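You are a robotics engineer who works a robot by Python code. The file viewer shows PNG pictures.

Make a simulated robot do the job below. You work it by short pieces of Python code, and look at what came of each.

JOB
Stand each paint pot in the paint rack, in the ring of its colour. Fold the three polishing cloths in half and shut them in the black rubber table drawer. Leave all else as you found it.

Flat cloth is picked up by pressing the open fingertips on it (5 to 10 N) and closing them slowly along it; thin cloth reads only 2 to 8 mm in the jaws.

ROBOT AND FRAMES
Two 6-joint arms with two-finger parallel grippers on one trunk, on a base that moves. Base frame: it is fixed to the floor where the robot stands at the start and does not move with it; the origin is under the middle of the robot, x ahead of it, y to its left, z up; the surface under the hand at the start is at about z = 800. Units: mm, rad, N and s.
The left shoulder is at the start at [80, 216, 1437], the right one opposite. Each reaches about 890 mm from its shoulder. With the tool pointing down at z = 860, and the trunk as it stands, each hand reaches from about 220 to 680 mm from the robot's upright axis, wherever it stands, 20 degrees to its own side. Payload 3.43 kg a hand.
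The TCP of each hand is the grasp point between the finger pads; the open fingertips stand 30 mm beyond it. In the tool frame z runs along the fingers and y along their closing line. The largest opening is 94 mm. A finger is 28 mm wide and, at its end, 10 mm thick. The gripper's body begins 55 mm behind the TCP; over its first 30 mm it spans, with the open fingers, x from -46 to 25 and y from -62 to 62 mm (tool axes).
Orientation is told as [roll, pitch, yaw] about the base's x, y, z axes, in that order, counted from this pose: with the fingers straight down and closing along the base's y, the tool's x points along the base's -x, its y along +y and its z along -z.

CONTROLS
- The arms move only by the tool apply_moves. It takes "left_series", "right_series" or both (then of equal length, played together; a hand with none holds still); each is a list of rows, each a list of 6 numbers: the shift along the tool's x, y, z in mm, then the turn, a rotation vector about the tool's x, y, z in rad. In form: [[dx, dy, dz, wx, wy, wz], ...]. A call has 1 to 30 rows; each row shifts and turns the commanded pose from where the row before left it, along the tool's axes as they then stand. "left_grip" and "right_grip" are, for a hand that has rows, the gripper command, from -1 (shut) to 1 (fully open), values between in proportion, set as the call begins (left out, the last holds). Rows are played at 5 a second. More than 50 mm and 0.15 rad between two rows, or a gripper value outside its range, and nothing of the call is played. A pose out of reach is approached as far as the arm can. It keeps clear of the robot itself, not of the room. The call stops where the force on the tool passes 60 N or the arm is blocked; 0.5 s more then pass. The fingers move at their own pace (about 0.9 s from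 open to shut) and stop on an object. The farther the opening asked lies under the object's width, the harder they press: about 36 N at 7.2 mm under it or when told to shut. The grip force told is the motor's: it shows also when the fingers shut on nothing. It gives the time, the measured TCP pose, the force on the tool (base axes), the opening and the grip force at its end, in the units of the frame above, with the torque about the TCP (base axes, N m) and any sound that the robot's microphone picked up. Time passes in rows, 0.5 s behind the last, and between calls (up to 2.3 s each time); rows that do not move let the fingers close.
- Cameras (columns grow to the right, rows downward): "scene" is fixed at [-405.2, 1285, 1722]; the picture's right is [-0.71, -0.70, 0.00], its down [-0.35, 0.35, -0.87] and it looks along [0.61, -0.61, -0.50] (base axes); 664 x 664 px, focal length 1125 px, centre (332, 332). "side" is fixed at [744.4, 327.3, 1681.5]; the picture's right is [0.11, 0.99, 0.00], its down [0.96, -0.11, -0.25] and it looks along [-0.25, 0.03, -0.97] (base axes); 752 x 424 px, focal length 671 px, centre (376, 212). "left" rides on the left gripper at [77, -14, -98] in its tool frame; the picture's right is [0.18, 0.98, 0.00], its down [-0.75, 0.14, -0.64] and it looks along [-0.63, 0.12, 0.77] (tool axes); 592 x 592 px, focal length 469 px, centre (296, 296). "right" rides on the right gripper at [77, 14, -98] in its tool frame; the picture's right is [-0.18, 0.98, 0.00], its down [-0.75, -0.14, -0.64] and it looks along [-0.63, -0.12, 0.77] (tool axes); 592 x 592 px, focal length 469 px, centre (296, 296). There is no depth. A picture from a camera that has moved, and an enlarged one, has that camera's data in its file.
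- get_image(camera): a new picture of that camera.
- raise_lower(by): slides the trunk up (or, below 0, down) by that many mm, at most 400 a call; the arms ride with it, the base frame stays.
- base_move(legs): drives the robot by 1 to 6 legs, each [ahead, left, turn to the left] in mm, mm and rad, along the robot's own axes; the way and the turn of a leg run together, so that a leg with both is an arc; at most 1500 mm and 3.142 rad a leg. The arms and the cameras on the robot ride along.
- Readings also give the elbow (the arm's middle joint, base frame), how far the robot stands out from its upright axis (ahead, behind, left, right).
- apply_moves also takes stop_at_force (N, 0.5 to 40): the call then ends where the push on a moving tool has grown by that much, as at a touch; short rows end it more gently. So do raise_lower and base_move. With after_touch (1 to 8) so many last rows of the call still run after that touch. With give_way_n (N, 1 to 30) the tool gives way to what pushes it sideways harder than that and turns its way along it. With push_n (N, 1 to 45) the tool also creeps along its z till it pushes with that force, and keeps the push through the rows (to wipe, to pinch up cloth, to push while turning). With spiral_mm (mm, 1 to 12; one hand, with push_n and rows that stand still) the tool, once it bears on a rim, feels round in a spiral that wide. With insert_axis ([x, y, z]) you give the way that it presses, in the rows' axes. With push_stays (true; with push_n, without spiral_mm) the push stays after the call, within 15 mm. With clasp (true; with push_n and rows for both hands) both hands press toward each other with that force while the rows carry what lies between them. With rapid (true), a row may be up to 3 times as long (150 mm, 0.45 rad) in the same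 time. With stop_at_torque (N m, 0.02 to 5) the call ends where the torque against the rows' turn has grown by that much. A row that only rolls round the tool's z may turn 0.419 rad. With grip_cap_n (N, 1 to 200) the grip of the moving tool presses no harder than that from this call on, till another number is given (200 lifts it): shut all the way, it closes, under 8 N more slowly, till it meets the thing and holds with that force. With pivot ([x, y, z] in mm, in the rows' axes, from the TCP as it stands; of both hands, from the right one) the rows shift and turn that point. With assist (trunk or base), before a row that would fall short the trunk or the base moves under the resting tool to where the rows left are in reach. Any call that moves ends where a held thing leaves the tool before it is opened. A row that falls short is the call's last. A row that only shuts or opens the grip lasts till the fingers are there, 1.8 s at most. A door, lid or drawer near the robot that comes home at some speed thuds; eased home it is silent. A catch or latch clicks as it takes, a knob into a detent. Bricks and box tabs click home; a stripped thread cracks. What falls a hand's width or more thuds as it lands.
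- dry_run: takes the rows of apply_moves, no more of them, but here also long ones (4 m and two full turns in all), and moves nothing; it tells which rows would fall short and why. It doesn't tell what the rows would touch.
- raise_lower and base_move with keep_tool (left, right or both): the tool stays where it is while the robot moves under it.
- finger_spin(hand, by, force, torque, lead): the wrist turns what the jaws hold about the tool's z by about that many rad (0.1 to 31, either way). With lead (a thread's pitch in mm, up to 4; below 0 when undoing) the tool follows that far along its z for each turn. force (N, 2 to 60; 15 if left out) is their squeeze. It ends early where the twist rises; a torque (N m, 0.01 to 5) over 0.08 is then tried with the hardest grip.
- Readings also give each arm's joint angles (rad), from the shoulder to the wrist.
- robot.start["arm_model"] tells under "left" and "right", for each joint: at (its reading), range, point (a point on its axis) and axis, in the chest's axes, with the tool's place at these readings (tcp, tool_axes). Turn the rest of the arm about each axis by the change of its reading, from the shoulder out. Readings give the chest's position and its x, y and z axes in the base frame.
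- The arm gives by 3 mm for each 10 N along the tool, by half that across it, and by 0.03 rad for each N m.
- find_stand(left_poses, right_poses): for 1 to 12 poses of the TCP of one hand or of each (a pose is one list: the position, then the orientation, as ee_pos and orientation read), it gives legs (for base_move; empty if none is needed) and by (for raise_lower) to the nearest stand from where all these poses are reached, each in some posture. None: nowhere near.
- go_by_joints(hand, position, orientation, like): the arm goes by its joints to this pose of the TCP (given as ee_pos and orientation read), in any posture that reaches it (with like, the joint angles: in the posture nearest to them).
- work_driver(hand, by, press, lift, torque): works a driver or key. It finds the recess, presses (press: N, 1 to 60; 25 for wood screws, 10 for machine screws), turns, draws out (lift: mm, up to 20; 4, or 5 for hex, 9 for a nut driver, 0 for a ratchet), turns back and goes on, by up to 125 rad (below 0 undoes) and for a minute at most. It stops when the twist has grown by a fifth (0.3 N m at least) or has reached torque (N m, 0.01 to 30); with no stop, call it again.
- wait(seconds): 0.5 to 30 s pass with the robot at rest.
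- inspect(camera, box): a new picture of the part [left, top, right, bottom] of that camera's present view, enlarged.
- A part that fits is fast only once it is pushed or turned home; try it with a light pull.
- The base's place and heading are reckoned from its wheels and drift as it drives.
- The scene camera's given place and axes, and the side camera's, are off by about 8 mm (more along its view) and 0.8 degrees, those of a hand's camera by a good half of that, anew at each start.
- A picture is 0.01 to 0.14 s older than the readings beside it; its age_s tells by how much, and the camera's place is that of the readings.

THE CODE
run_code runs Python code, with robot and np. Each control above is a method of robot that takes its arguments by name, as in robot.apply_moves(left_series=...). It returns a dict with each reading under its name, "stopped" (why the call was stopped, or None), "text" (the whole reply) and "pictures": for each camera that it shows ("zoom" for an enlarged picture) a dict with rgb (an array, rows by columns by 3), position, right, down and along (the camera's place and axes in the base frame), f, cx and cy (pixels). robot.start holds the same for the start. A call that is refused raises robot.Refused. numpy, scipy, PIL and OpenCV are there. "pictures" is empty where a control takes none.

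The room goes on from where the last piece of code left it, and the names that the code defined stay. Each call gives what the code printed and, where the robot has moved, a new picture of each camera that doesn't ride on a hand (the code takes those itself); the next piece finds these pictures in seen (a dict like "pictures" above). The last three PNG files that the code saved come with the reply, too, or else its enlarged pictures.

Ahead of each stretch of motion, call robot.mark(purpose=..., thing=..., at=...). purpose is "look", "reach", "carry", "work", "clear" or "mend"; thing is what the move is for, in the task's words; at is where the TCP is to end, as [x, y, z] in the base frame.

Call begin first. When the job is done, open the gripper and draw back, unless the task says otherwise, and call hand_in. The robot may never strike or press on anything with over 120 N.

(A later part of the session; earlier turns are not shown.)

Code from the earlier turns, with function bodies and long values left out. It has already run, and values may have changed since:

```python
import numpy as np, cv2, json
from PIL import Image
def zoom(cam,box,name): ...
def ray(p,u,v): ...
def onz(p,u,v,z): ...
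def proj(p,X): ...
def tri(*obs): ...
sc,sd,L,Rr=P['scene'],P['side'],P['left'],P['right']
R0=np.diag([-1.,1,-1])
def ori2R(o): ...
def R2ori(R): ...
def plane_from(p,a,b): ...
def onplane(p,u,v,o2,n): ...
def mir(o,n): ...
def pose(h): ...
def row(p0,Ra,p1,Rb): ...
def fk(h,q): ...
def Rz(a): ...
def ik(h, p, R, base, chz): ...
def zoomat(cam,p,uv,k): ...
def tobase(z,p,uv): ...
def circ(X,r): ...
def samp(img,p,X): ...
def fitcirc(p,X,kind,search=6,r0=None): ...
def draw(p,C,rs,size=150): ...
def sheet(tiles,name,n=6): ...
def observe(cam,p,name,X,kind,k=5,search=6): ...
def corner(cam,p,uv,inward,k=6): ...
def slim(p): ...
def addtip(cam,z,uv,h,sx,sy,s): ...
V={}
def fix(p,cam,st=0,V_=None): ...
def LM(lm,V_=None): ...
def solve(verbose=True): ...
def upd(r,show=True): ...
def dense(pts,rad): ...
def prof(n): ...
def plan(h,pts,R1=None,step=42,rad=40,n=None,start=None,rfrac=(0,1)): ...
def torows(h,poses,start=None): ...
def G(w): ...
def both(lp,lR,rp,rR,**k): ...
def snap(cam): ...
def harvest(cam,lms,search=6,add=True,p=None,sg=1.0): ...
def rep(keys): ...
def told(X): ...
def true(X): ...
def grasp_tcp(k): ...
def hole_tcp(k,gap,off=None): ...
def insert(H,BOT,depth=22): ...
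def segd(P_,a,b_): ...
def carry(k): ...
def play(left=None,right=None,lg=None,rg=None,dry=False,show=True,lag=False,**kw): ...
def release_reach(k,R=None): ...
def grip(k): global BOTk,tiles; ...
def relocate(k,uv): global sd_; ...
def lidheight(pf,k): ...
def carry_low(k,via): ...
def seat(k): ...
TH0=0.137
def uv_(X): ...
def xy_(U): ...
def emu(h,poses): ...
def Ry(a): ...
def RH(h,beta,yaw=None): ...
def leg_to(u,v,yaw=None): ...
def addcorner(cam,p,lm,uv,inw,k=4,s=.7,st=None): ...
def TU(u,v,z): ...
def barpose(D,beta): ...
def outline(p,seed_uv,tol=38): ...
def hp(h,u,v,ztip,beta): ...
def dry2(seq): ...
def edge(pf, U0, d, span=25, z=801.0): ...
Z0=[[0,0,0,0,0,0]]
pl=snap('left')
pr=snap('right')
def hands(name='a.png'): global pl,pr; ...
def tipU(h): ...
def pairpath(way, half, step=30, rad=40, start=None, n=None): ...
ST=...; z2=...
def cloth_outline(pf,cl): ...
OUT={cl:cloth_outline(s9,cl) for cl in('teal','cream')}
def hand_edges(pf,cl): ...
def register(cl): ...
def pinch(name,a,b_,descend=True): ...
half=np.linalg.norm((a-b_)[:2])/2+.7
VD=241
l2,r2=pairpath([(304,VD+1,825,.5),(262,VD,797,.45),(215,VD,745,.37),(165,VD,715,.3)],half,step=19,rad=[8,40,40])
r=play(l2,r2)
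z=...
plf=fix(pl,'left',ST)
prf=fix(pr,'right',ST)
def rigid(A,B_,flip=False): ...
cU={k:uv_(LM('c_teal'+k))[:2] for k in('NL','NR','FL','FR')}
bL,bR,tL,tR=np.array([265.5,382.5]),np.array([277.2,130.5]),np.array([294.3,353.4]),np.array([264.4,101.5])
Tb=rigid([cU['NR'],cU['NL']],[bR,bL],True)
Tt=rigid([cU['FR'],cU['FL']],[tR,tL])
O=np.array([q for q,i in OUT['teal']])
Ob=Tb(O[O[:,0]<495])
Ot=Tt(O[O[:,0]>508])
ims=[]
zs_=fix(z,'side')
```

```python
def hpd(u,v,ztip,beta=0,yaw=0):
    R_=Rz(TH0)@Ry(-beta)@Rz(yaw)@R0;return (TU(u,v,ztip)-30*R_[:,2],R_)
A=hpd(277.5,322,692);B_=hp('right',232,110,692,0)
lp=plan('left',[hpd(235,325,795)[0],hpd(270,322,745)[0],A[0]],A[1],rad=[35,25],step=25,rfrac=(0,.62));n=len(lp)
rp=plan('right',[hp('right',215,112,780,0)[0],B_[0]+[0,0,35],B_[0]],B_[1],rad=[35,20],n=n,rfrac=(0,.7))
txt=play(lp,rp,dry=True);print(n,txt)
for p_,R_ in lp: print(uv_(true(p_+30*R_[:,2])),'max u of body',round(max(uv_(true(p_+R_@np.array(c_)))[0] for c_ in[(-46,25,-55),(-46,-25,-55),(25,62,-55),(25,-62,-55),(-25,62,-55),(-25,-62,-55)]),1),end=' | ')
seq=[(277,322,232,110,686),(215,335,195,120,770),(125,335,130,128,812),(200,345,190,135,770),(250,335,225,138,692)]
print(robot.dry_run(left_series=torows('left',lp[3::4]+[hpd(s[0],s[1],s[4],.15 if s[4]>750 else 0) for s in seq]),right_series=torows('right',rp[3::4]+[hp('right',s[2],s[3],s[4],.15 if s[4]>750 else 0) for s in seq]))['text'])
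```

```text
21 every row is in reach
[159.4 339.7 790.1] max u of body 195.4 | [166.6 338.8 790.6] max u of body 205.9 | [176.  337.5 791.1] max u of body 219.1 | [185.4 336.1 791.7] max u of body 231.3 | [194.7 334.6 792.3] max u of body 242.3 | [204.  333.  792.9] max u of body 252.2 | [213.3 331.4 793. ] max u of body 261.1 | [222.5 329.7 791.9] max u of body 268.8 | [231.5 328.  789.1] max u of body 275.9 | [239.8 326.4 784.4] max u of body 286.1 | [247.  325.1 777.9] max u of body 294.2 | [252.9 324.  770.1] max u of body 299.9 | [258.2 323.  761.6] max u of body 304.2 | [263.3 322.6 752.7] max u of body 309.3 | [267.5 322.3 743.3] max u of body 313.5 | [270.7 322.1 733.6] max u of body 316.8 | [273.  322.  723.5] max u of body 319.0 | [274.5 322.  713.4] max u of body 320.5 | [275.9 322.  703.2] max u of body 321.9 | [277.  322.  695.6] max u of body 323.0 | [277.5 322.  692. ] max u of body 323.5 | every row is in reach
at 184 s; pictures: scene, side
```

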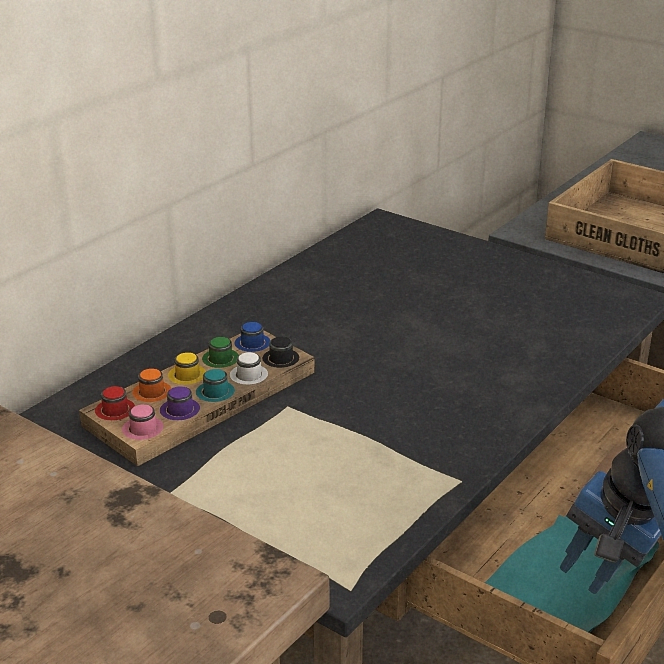

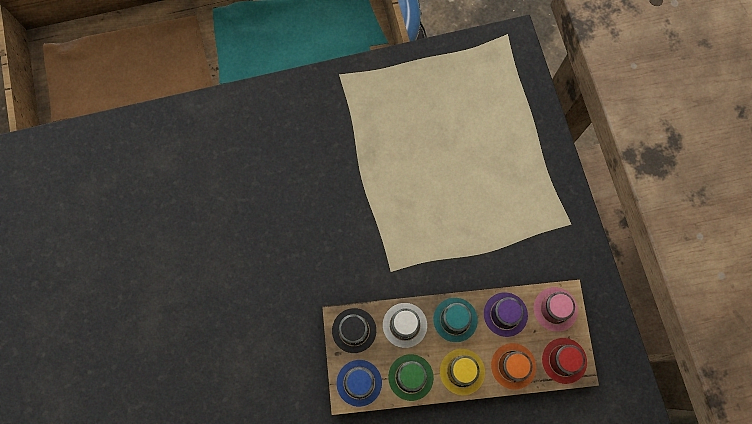

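```python
zz=dict(slim(sc));zz.update(f=5744.1,cx=-117.5,cy=827.4);zz=fix(zz,'scene')
s=V['st1'];pp=Rz(s[2])@np.array([708.1,16.0,930.1])+[s[0],s[1],0];RR=Rz(s[2])@ori2R([-0.007,-0.353,0.005])
for w in(15,20,25):
    print(w,[RR.T@(onplane(zz,*q,pp+RR[:,1]*w,RR[:,1])-pp) for q in[(160,52),(188,3),(164,70)]])
print('rail corner',[RR.T@(onplane(zz,*q,pp+RR[:,1]*52,RR[:,1])-pp) for q in[(133,172),(152,122),(232,258)]])
z2f=fix(z2,'side');s=V['st3'];pp=Rz(s[2])@np.array([478.7,87,885.3])+[s[0],s[1],0];RR=Rz(s[2])@ori2R([-0.028,0.003,1.71])
for zt in(-80,-100,-120):
    print(zt,[RR.T@(onplane(z2f,*q,pp+RR[:,2]*zt,RR[:,2])-pp) for q in[(250,118),(268,147),(269,174),(246,178)]])
cx_=cv2.resize(z2['rgb'][60:270,120:330],(840,840),interpolation=cv2.INTER_CUBIC);Image.fromarray(np.clip(cx_*1.8,0,255).astype(np.uint8)).save('a.png')
```

```text
15 [array([-50.1,  15. , -71.6]), array([-46.4,  15. , -93.9]), array([-46.4,  15. , -67. ])]
20 [array([-46.9,  20. , -75.8]), array([-43.2,  20. , -98. ]), array([-43.3,  20. , -71.3])]
25 [array([-43.7,  25. , -80. ]), array([ -40. ,   25. , -102.1]), array([-40.1,  25. , -75.5])]
rail corner [array([-21.1,  52. , -59. ]), array([-20.6,  52. , -79.4]), array([ 23.2,  52. , -58.5])]
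-80 [array([-41.8,  22.2, -80. ]), array([-50.6,  -2.9, -80. ]), array([-48. , -23.3, -80. ]), array([-31.7, -22.3, -80. ])]
-100 [array([ -46.4,   12.5, -100. ]), array([ -55. ,  -11.9, -100. ]), array([ -52.4,  -31.7, -100. ]), array([ -36.6,  -30.7, -100. ])]
-120 [array([ -51. ,    2.8, -120. ]), array([ -59.4,  -20.9, -120. ]), array([ -56.9,  -40.1, -120. ]), array([ -41.5,  -39.1, -120. ])]
at 184 s; pictures: a.png
```

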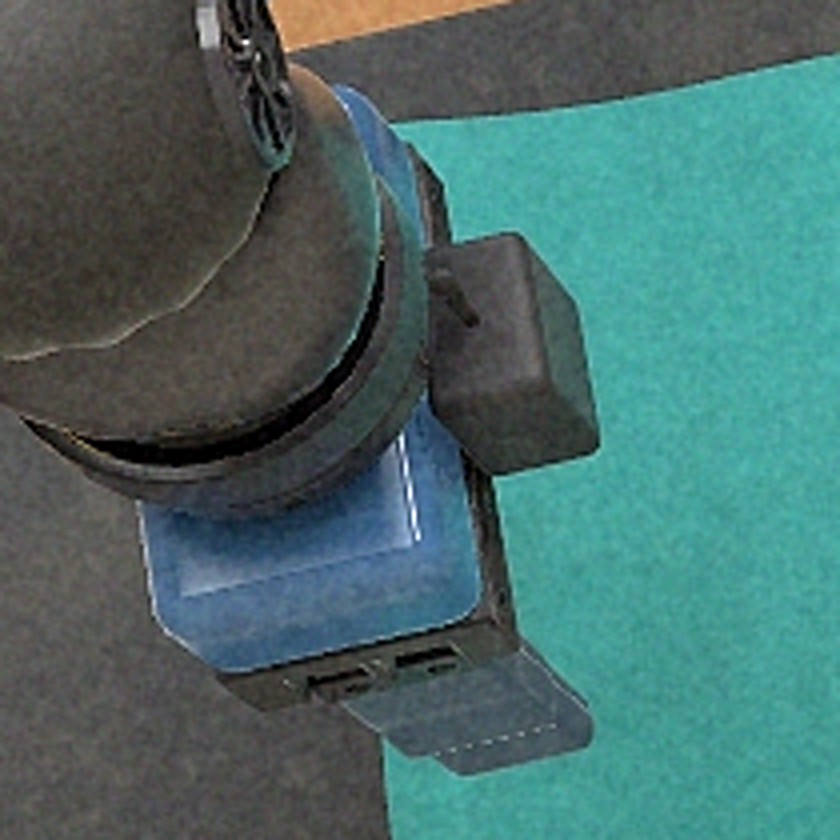

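```python
robot.mark(purpose='mend',thing='teal polishing cloth',at=[float(v) for v in A[0]])
l1=lp[1:16:1];r1=rp[1:16:1]
r=play(l1,r1,lg=38,rg=38,show=False);print(r['stopped'],tipU('left'),tipU('right'))
r=play(lp[16:],rp[16:],stop_at_force=8);print(tipU('left'),tipU('right'))
hands('b.png');plf=fix(pl,'left',ST);prf=fix(pr,'right',ST);ims=[]
for p,pf in((pl,plf),(pr,prf)):
    im=p['rgb'].copy()
    for pts,col in((Ob,(255,0,0)),(Ot,(255,255,0))):
        for q in pts:
            x,y=proj(pf,xy_([*q,686]))
            if abs(x)<2000 and abs(y)<2000: cv2.circle(im,(int(x),int(y)),2,col,-1)
    ims.append(im)
Image.fromarray(np.hstack(ims)).save('b.png')
```

```text
None [270.8 322.6 732.8] [230.8 110.5 725.8]
t 189.4 stopped: None
  left [232.3, 359.3, 722.3] [0.0, -0.005, 0.138] F [0.2, 0.5, -0.9] w 37.6 gf 0.0
  right [215.4, 143.3, 721.6] [-0.003, 0.003, 1.707] F [0.5, -1.0, -0.6] w 37.6 gf 0.1
   ["left joints allow a turn about the tool's z of: [3.316, -2.443]", "right joints allow a turn about the tool's z of: [4.363, -1.571]"]
[278.  321.7 692.3] [231.6 110.  691.6]
at 189 s; pictures: scene, side, b.png
```

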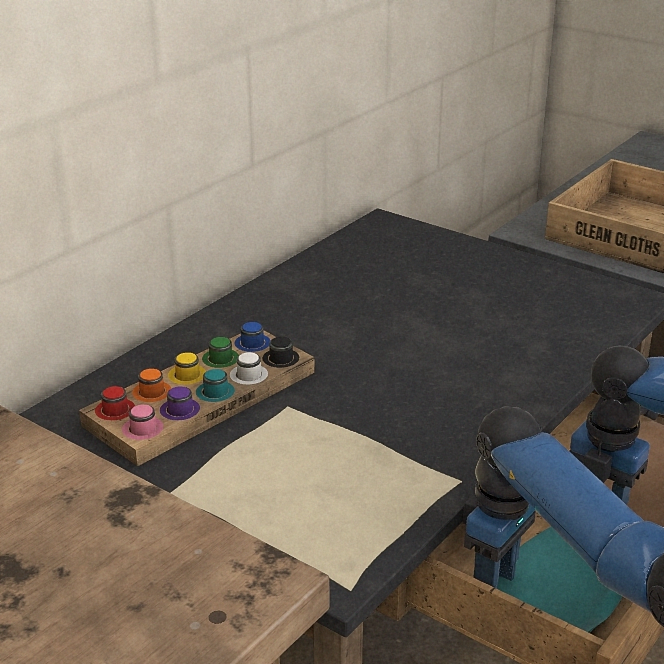

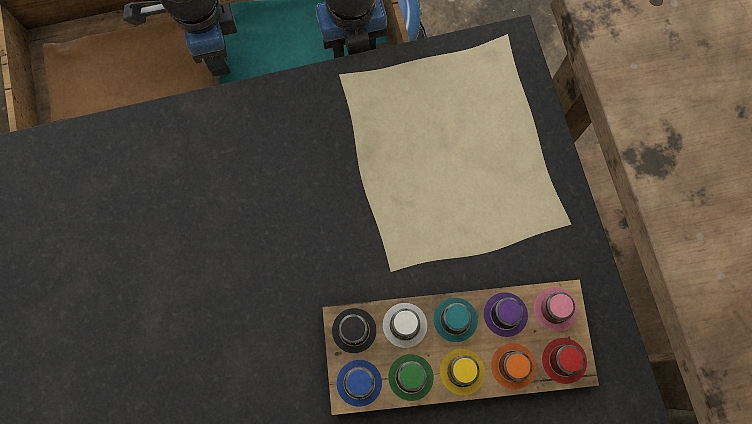

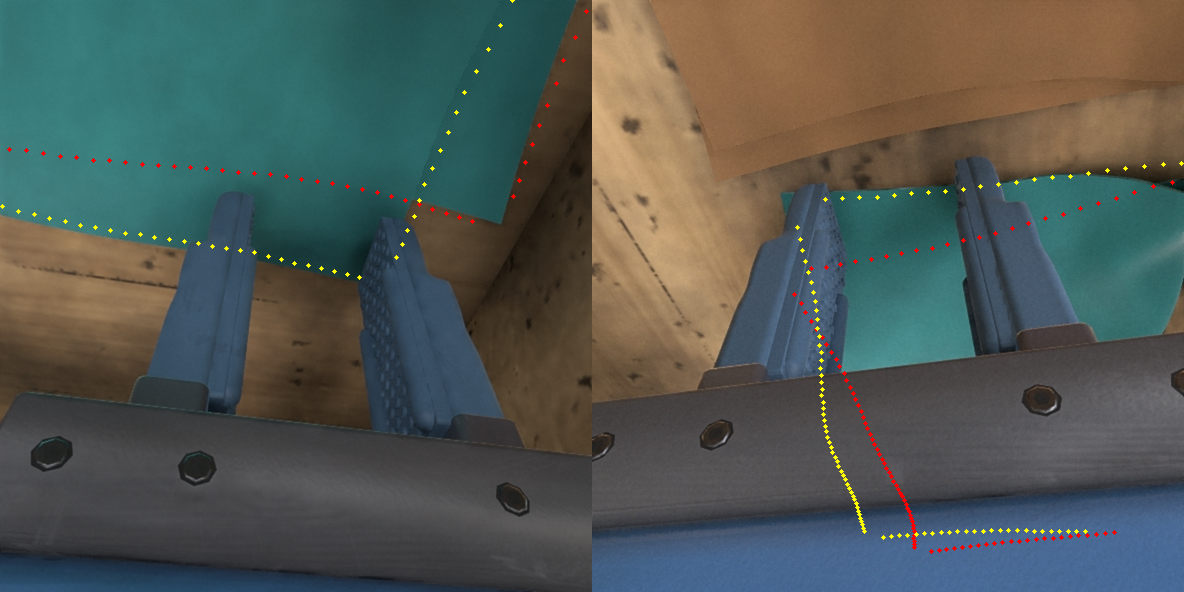

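```python
r=upd(robot.apply_moves(left_series=Z0*5,right_series=Z0*5,push_n=6.5),False);print(r['left_ft_force'],r['right_ft_force'],tipU('left'),tipU('right'))
if min(r['left_ft_force'][2],r['right_ft_force'][2])>4:
    r=upd(robot.apply_moves(right_series=Z0*4,push_n=6.5,right_grip=-1,grip_cap_n=25))
hands();print(tipU('left'),tipU('right'))
```

```text
[-1.4, 0.9, 8.8] [-0.2, -2.0, 6.1] [278.  321.8 683.1] [232.1 110.  682.8]
t 193.8 stopped: None
  left [232.5, 359.4, 713.1] [0.0, 0.0, 0.136] F [-1.8, 0.5, 8.6] w 37.6 gf 0.1
  right [215.8, 143.6, 712.8] [-0.005, 0.002, 1.705] F [0.5, 0.2, 5.2] w 1.9 gf 22.0
   ["right joints allow a turn about the tool's z of: [4.363, -1.571]"]
[278.1 321.8 683.1] [232.1 110.2 682.8]
at 194 s; pictures: scene, side, a.png
```

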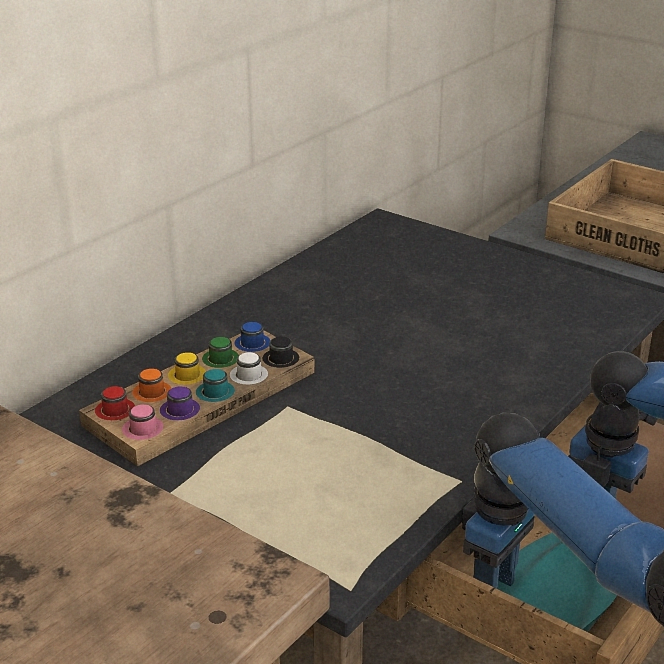

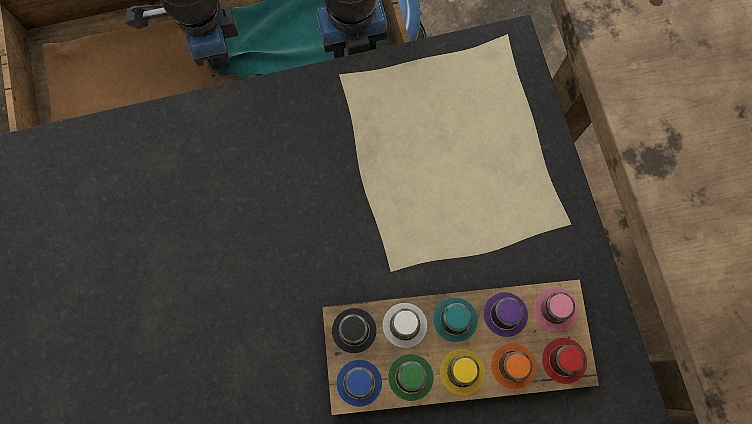

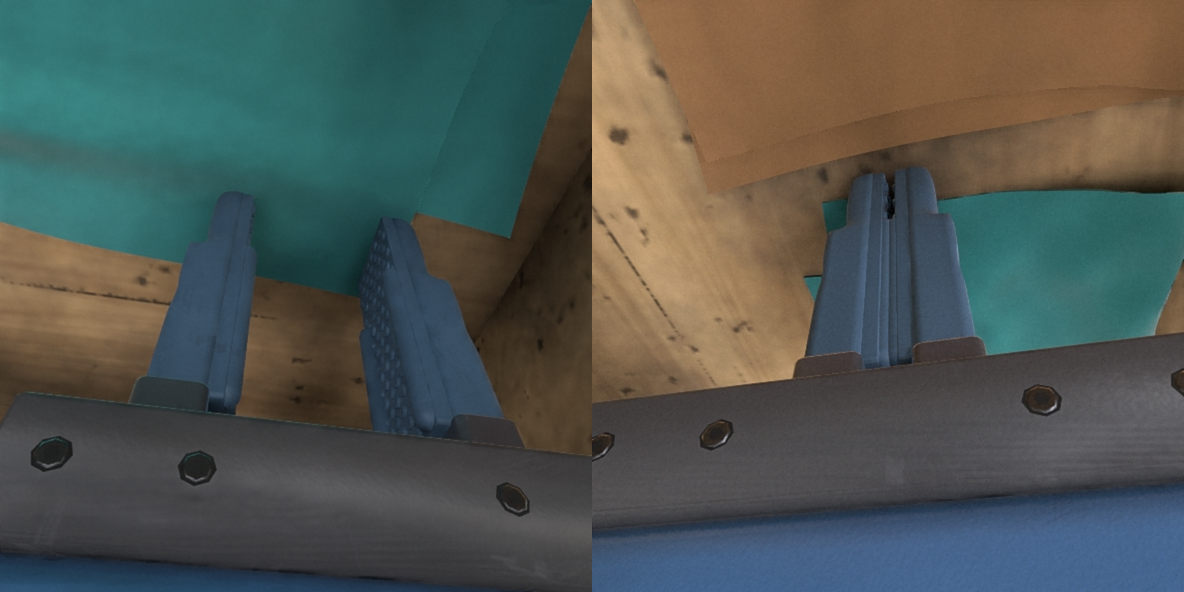

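```python
B_=hp('right',228,122,698,0)
r=play(right=plan('right',[pose('right')[0]+[0,0,10],B_[0]],B_[1],n=3,rad=6),show=False);print(r['stopped'],r['right_grip_width'],tipU('right'))
r=upd(robot.apply_moves(left_series=Z0*4,push_n=6.5,left_grip=-1,grip_cap_n=25))
hands();print(tipU('left'),tipU('right'));z=zoom('side',[160,0,440,158],'b.png')
```

```text
None 1.5 [227.4 121.8 695. ]
t 198.2 stopped: None
  left [232.6, 359.1, 713.0] [-0.004, -0.005, 0.136] F [-0.9, 1.0, 7.0] w 2.7 gf 22.6
  right [209.9, 154.8, 725.0] [0.002, -0.003, 1.705] F [1.0, 0.8, -0.7] w 1.5 gf 22.0
   ["left joints allow a turn about the tool's z of: [3.316, -2.443]"]
[278.3 321.3 683. ] [227.6 122.3 695. ]
b.png (424, 752, 3) {'position': array([ 744.4,  327.3, 1681.5]), 'right': array([0.1, 1. , 0. ]), 'down': array([ 1. , -0.1, -0.3]), 'along': array([-0.3,  0. , -1. ]), 'f': 1801.0, 'cx': 579.9, 'cy': 568.9, 'age_s': 0.085}
at 198 s; pictures: scene, side, a.png, b.png
```

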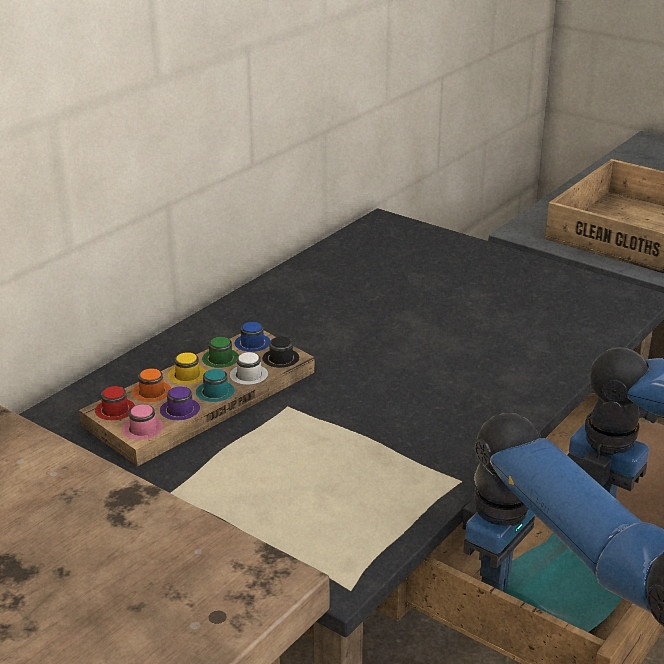

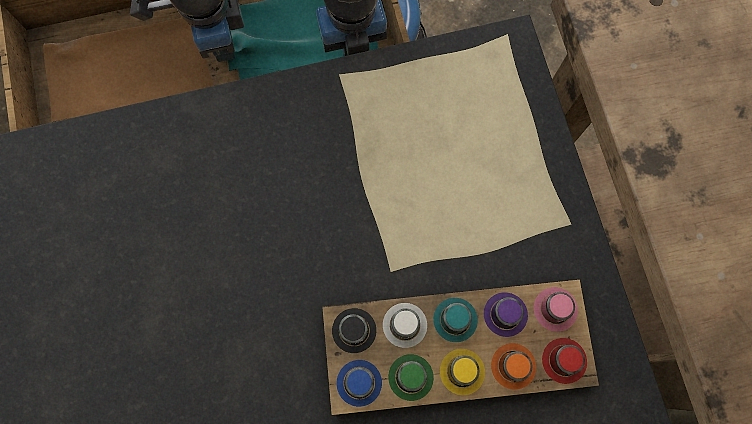

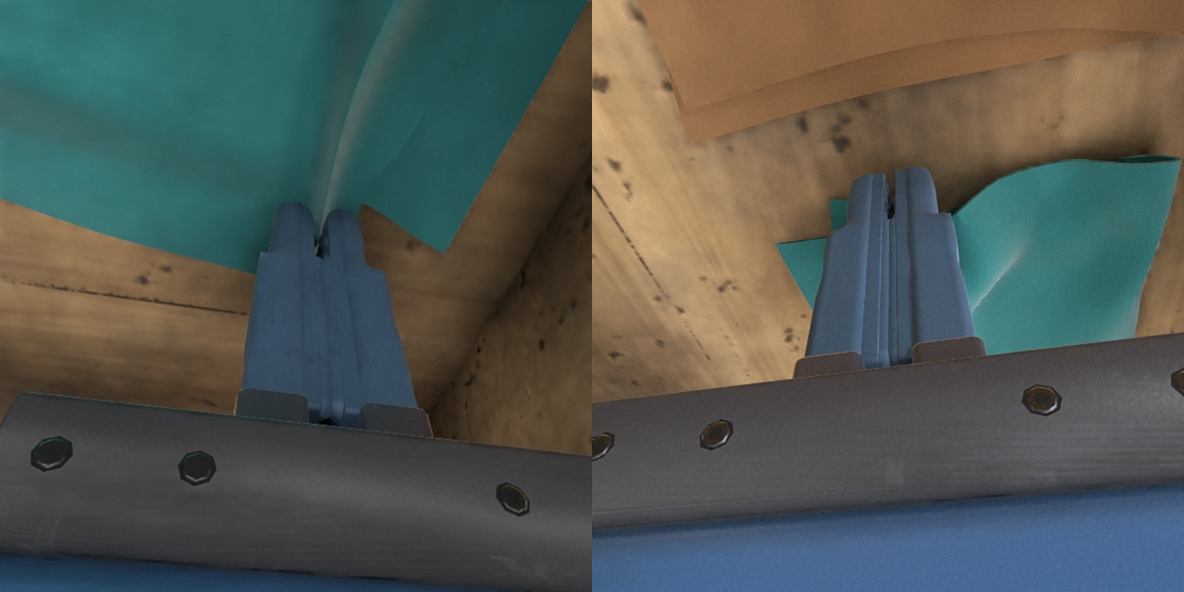

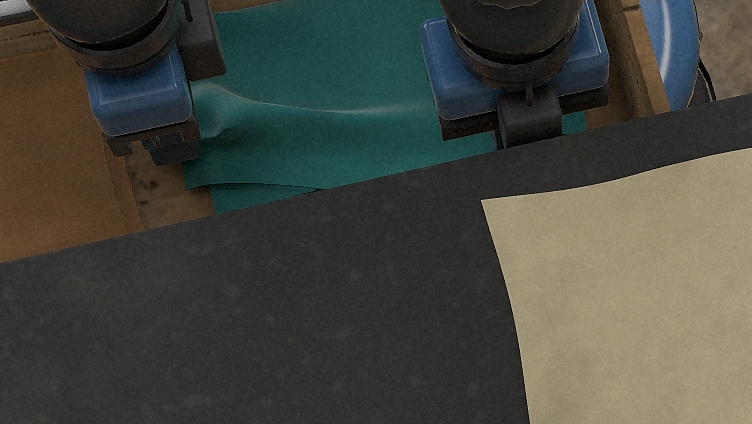

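```python
def duo(lw,rw,n,rad=30,**k):
    # lw, rw: lists of (u,v,ztip,beta)
    L_=[hpd(*w) for w in lw];R_=[hp('right',*w) for w in rw]
    return plan('left',[q[0] for q in L_],L_[-1][1],n=n,rad=rad),plan('right',[q[0] for q in R_],R_[-1][1],n=n,rad=rad)
lp,rp=duo([(270,324,705,0),(228,334,742,.05)],[(224,125,705,0),(200,133,730,.05)],7)
r=play(lp,rp);hands();print(tipU('left'),tipU('right'));z=zoom('side',[160,0,440,158],'b.png');zs=zoom('scene',[440,460,664,664],'c.png')
```

```text
t 200.0 stopped: None
  left [179.2, 364.1, 769.3] [0.002, -0.047, 0.138] F [-0.1, 0.3, -1.9] w 2.7 gf 22.0
  right [179.5, 160.8, 759.3] [-0.047, -0.002, 1.71] F [1.3, 0.0, 0.3] w 1.5 gf 22.2
   ["left joints allow a turn about the tool's z of: [3.491, -2.443]", "right joints allow a turn about the tool's z of: [4.189, -1.745]"]
[227.3 333.8 739.3] [199.8 132.4 729.3]
b.png (424, 752, 3) {'position': array([ 744.4,  327.3, 1681.5]), 'right': array([0.1, 1. , 0. ]), 'down': array([ 1. , -0.1, -0.3]), 'along': array([-0.3,  0. , -1. ]), 'f': 1801.0, 'cx': 579.9, 'cy': 568.9, 'age_s': 0.094}
c.png (664, 664, 3) {'position': array([-405.2, 1285. , 1722. ]), 'right': array([-0.7, -0.7,  0. ]), 'down': array([-0.4,  0.4, -0.9]), 'along': array([ 0.6, -0.6, -0.5]), 'f': 3333.6, 'cx': -320.1, 'cy': -320.1, 'age_s': 0.072}
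at 200 s; pictures: scene, side, a.png, b.png, c.png
```

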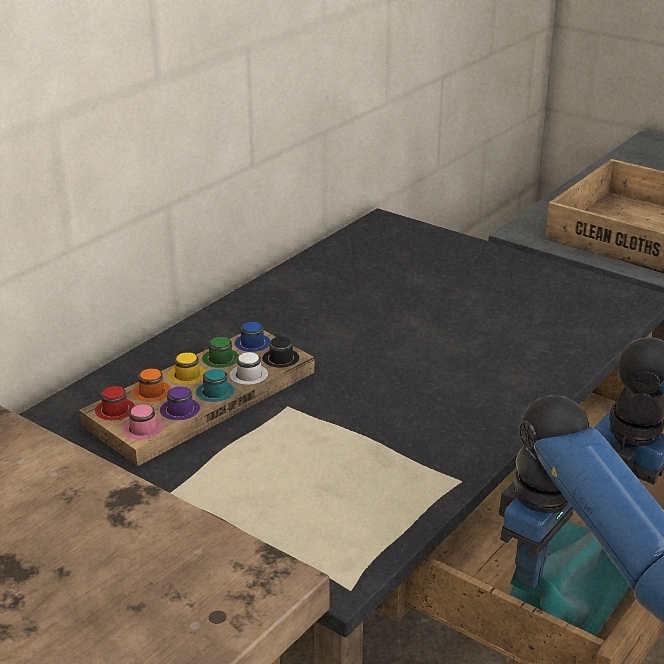

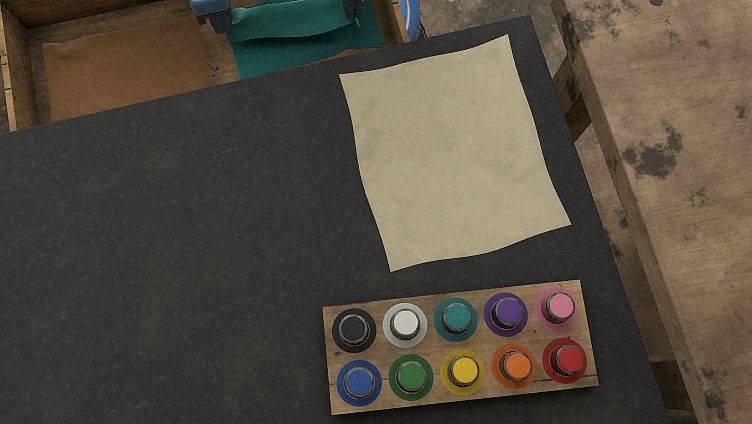

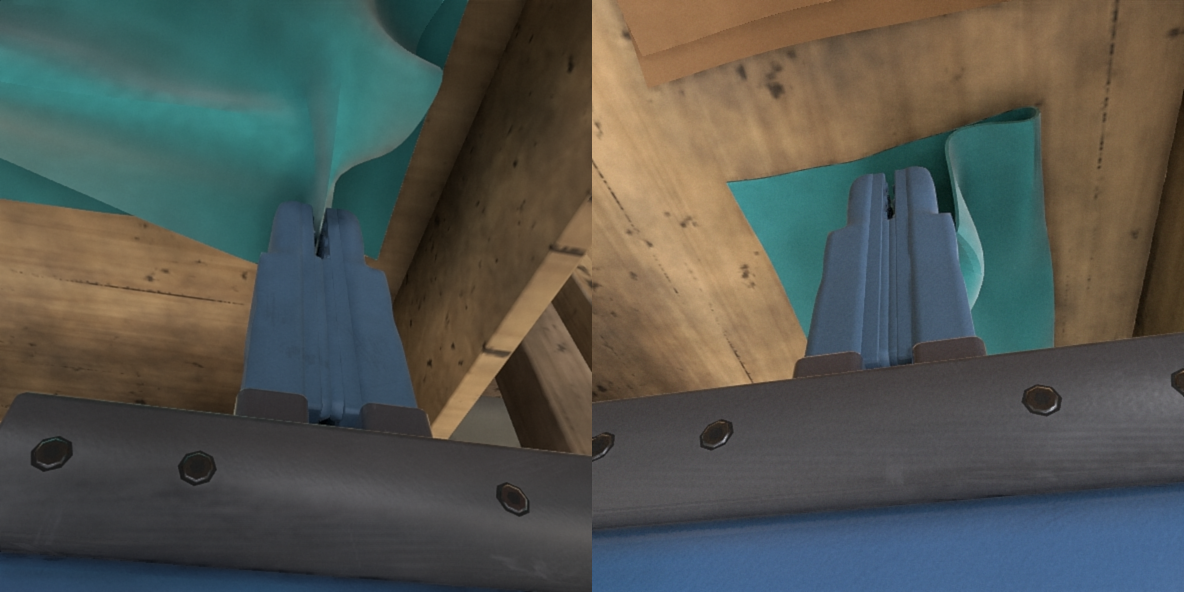

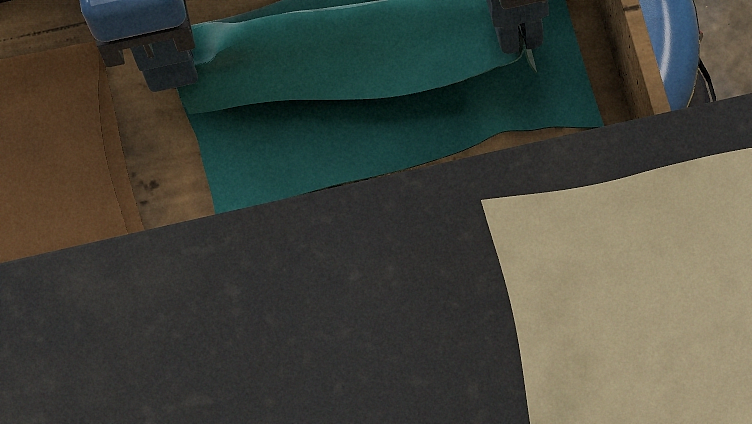

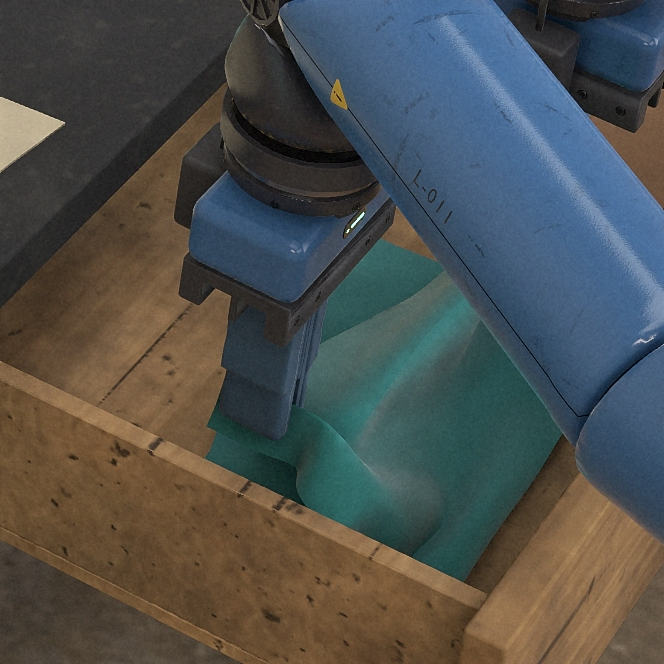

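```python
plf=fix(pl,'left',ST);prf=fix(pr,'right',ST);zf=fix(z,'side')
print('bottom L',uv_(onz(zf,602,126,683.5)),'bottom R',uv_(onz(prf,728-592,183,683.5)),'fold R',uv_(onz(prf,1040-592,112,686)),uv_(onz(prf,1055-592,300,686)))
print('fold in scene',[uv_(onz(fix(zs,'scene'),*q,686)) for q in[(468,575),(520,497),(560,435)]])
lp,rp=duo([(185,340,778,.1),(145,342,788,.15)],[(180,137,748,.1),(165,139,757,.12)],7)
txt=play(lp,rp,dry=True);print(txt)
if 'every row' in txt:
    r=play(lp,rp);hands();print(tipU('left'),tipU('right'));z=zoom('side',[160,0,440,158],'b.png');zs=zoom('scene',[440,460,664,664],'c.png')
```

```text
bottom L [270.3 375.6 683.5] bottom R [272.3 133.9 683.5] fold R [147.3 124.2 686. ] [138.1 215.7 686. ]
fold in scene [array([135.2, 314.9, 686. ]), array([137.3, 259.6, 686. ]), array([139.5, 213.7, 686. ])]
every row is in reach
t 201.9 stopped: None
  left [93.6, 360.3, 818.3] [-0.009, -0.148, 0.141] F [0.9, -2.8, -0.4] w 2.7 gf 22.5
  right [141.9, 163.8, 787.6] [-0.115, 0.0, 1.71] F [-0.9, 2.9, 1.2] w 1.5 gf 21.5
   ["left joints allow a turn about the tool's z of: [3.665, -2.269]", "right joints allow a turn about the tool's z of: [4.014, -1.745]"]
[145.  341.5 788.6] [165.  140.4 757.8]
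b.png (424, 752, 3) {'position': array([ 744.4,  327.3, 1681.5]), 'right': array([0.1, 1. , 0. ]), 'down': array([ 1. , -0.1, -0.3]), 'along': array([-0.3,  0. , -1. ]), 'f': 1801.0, 'cx': 579.9, 'cy': 568.9, 'age_s': 0.099}
c.png (664, 664, 3) {'position': array([-405.2, 1285. , 1722. ]), 'right': array([-0.7, -0.7,  0. ]), 'down': array([-0.4,  0.4, -0.9]), 'along': array([ 0.6, -0.6, -0.5]), 'f': 3333.6, 'cx': -320.1, 'cy': -320.1, 'age_s': 0.077}
at 203 s; pictures: scene, side, a.png, b.png, c.png
```

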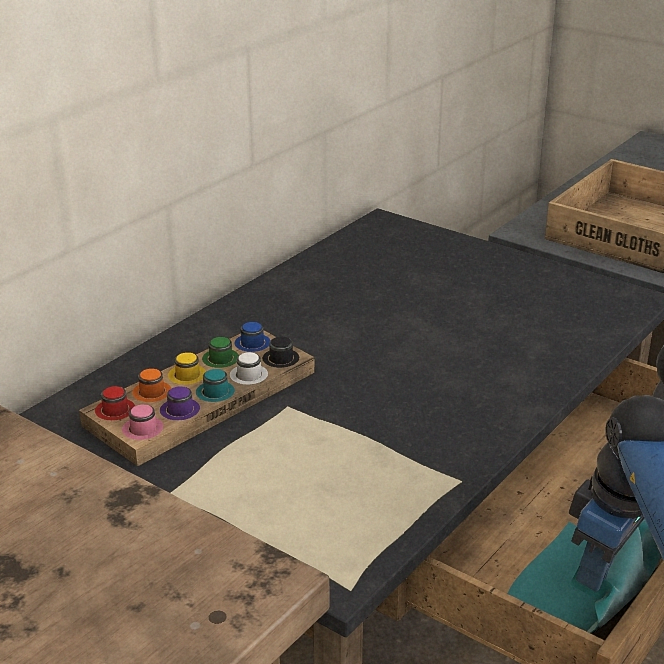

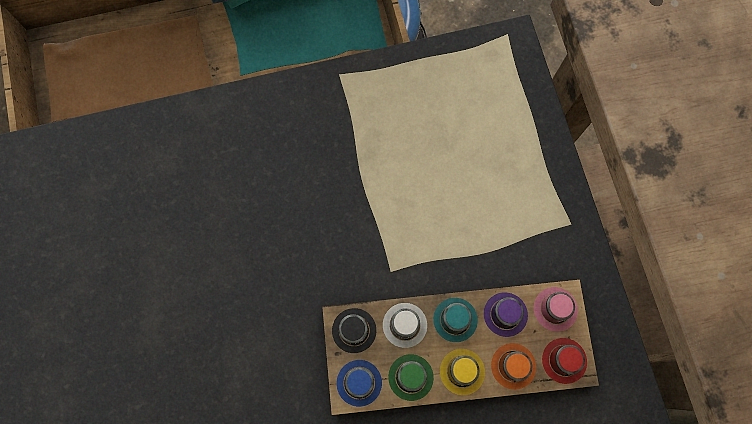

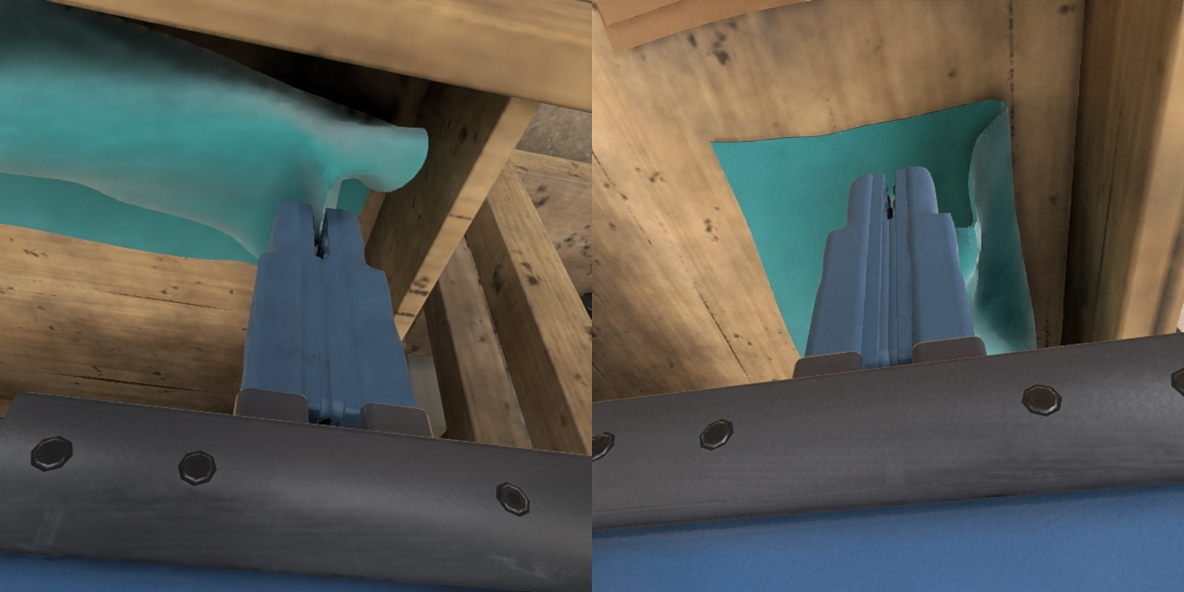

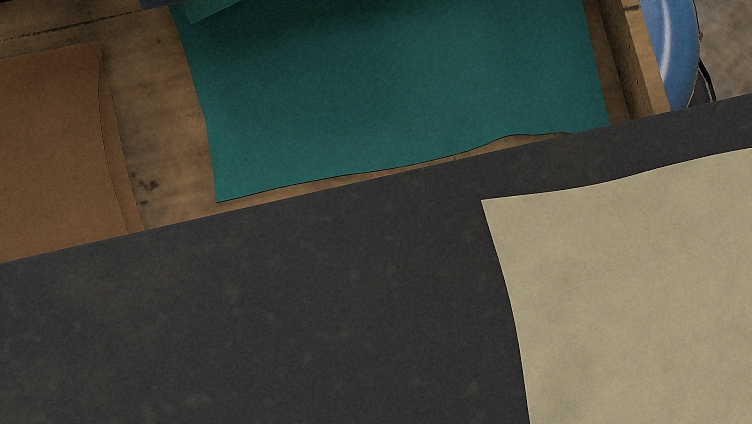

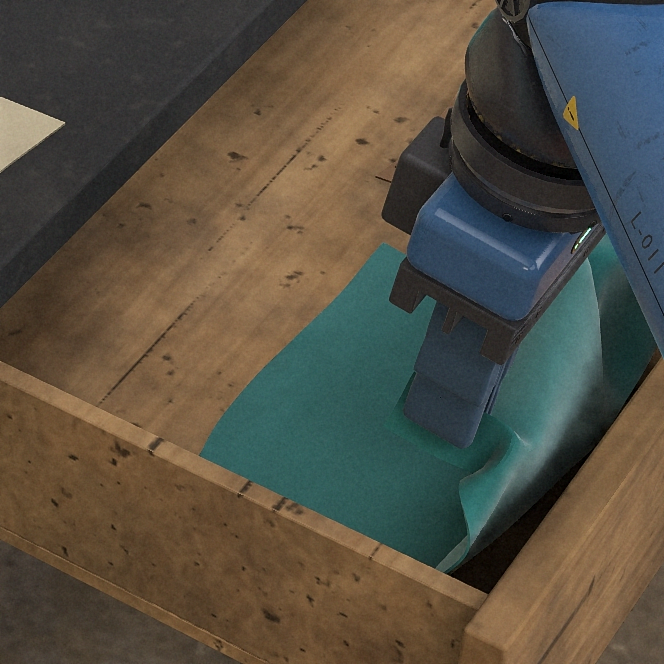

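```python
zf=fix(z,'side');prf=fix(pr,'right',ST)
print('bottom R',uv_(onz(zf,217,202,683.5)),uv_(onz(prf,712-592,143,683.5)),'bottom L',uv_(onz(zf,609,132,683.5)),'edge',[uv_(onz(zf,*q,683.5)) for q in[(350,177),(450,157),(510,135)]])
lp,rp=duo([(200,338,768,.08),(238,335,727,.03),(250,334,694,0)],[(196,137,738,.06),(215,135,712,.02),(220,135,693,0)],10,rad=25)
r=play(lp,rp);hands();print(tipU('left'),tipU('right'));z=zoom('side',[160,0,440,158],'b.png');zs=zoom('scene',[440,460,664,664],'c.png')
```

```text
bottom R [263.6 138.6 683.5] [260.  136.4 683.5] bottom L [275.2 378.7 683.5] edge [array([266.7, 219.6, 683.5]), array([268.3, 281.1, 683.5]), array([262.7, 319.8, 683.5])]
t 205.0 stopped: None
  left [202.8, 369.1, 723.1] [0.009, -0.003, 0.138] F [-0.4, -0.9, 0.3] w 2.7 gf 21.8
  right [201.5, 165.1, 722.9] [-0.005, 0.005, 1.707] F [0.5, 0.4, 2.5] w 1.5 gf 21.8
   ["left joints allow a turn about the tool's z of: [3.316, -2.443]", "right joints allow a turn about the tool's z of: [4.189, -1.745]"]
[250.1 335.7 693.1] [220.9 133.4 692.9]
b.png (424, 752, 3) {'position': array([ 744.4,  327.3, 1681.5]), 'right': array([0.1, 1. , 0. ]), 'down': array([ 1. , -0.1, -0.3]), 'along': array([-0.3,  0. , -1. ]), 'f': 1801.0, 'cx': 579.9, 'cy': 568.9, 'age_s': 0.101}
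c.png (664, 664, 3) {'position': array([-405.2, 1285. , 1722. ]), 'right': array([-0.7, -0.7,  0. ]), 'down': array([-0.4,  0.4, -0.9]), 'along': array([ 0.6, -0.6, -0.5]), 'f': 3333.6, 'cx': -320.1, 'cy': -320.1, 'age_s': 0.079}
at 205 s; pictures: scene, side, a.png, b.png, c.png
```

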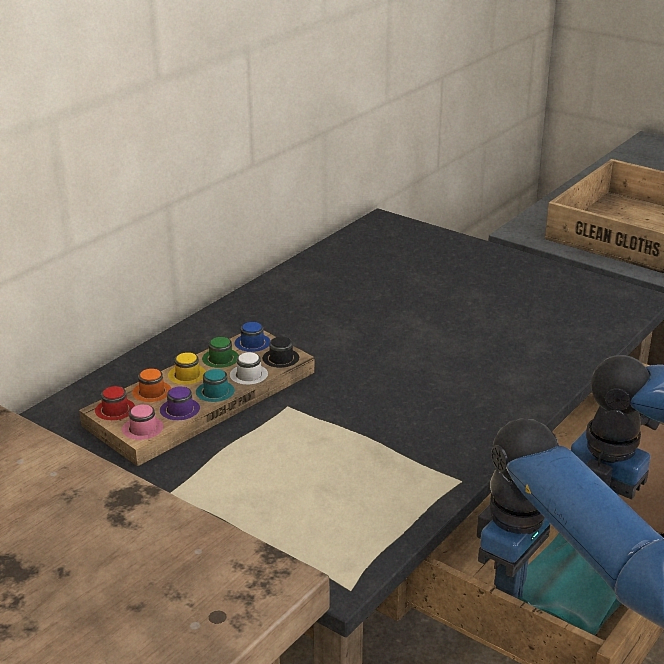

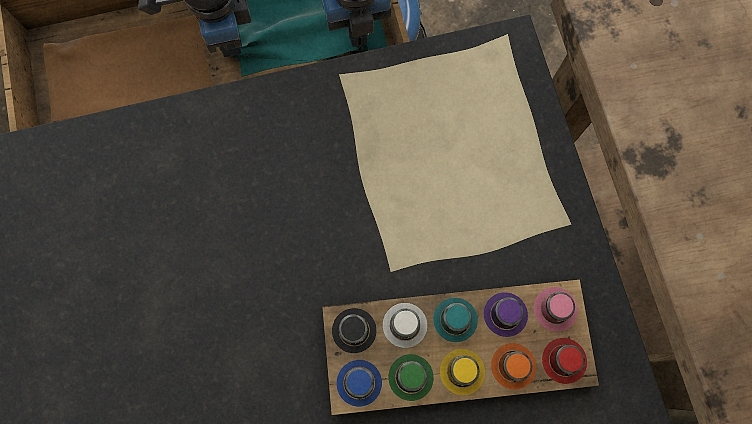

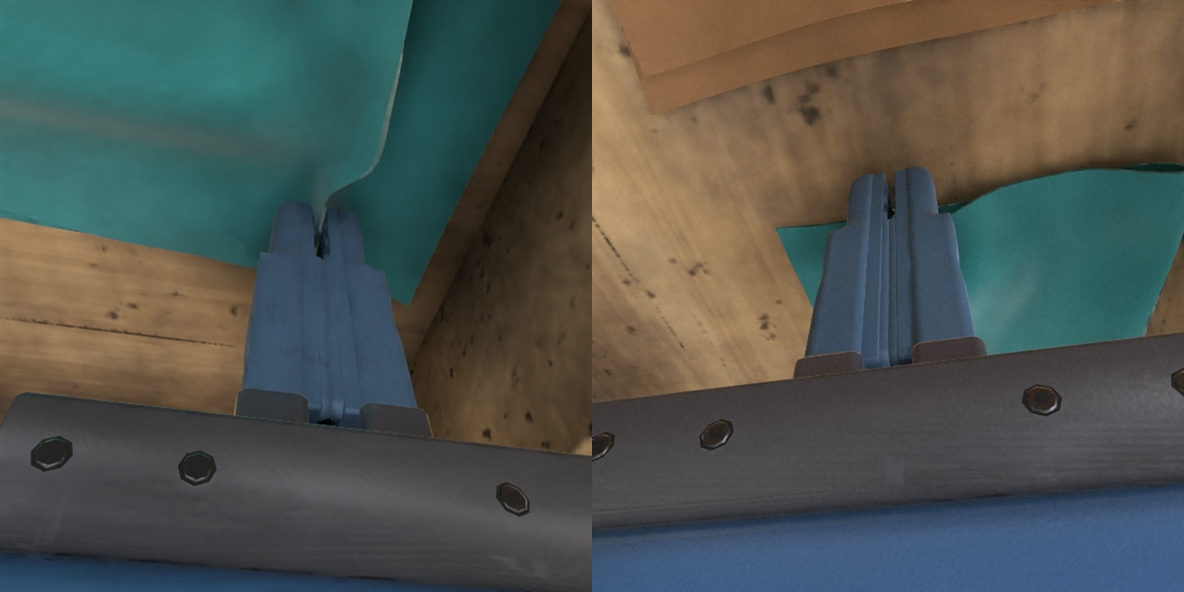

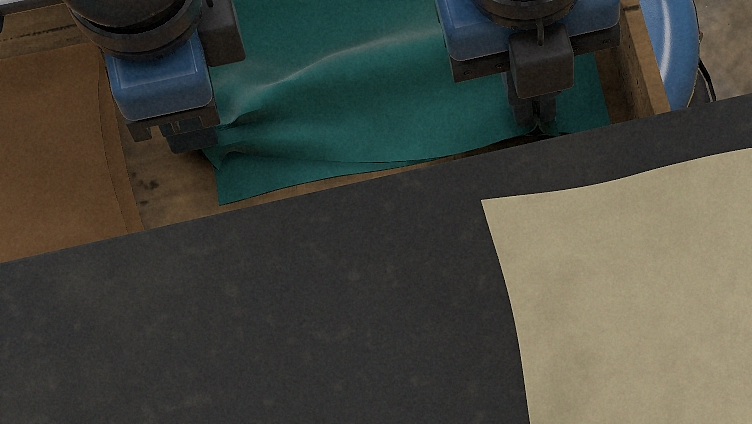

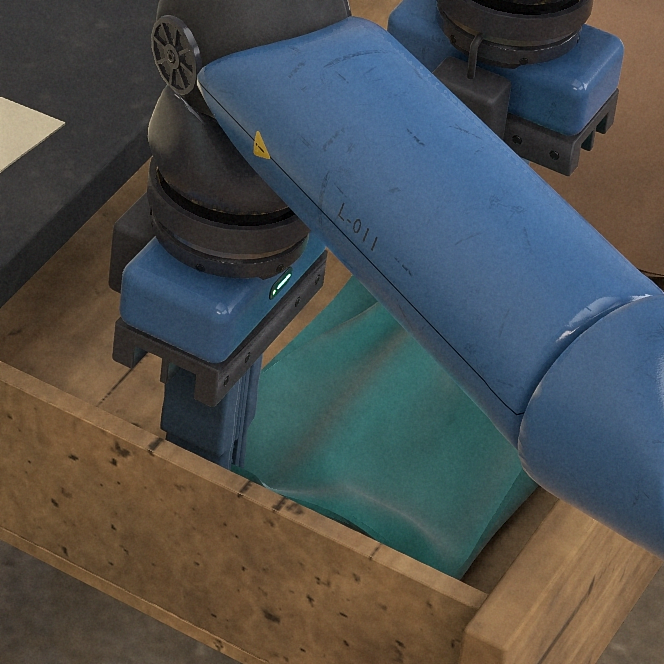

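```python
robot.mark(purpose='clear',thing='teal polishing cloth',at=[float(v) for v in hpd(235,338,790)[0]])
play([pose('left')],[pose('right')],lg=38,rg=38,show=False)
lp,rp=duo([(249,337,730,0),(232,338,790,.1)],[(222,133,730,0),(215,135,790,.1)],6)
r=play(lp,rp);hands();print(tipU('left'),tipU('right'));z=zoom('side',[160,0,440,158],'b.png');zs=zoom('scene',[440,460,664,664],'c.png')
```

```text
t 207.9 stopped: None
  left [182.4, 368.6, 820.0] [0.003, -0.099, 0.133] F [1.1, 0.7, -0.6] w 37.6 gf 0.1
  right [192.7, 165.3, 820.1] [-0.101, -0.002, 1.707] F [0.9, -0.4, -0.5] w 37.6 gf 0.0
   ["left joints allow a turn about the tool's z of: [3.491, -2.443]", "right joints allow a turn about the tool's z of: [4.189, -1.745]"]
[232.7 337.8 790.1] [215.1 135.  790.3]
b.png (424, 752, 3) {'position': array([ 744.4,  327.3, 1681.5]), 'right': array([0.1, 1. , 0. ]), 'down': array([ 1. , -0.1, -0.3]), 'along': array([-0.3,  0. , -1. ]), 'f': 1801.0, 'cx': 579.9, 'cy': 568.9, 'age_s': 0.095}
c.png (664, 664, 3) {'position': array([-405.2, 1285. , 1722. ]), 'right': array([-0.7, -0.7,  0. ]), 'down': array([-0.4,  0.4, -0.9]), 'along': array([ 0.6, -0.6, -0.5]), 'f': 3333.6, 'cx': -320.1, 'cy': -320.1, 'age_s': 0.073}
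at 208 s; pictures: scene, side, a.png, b.png, c.png
```

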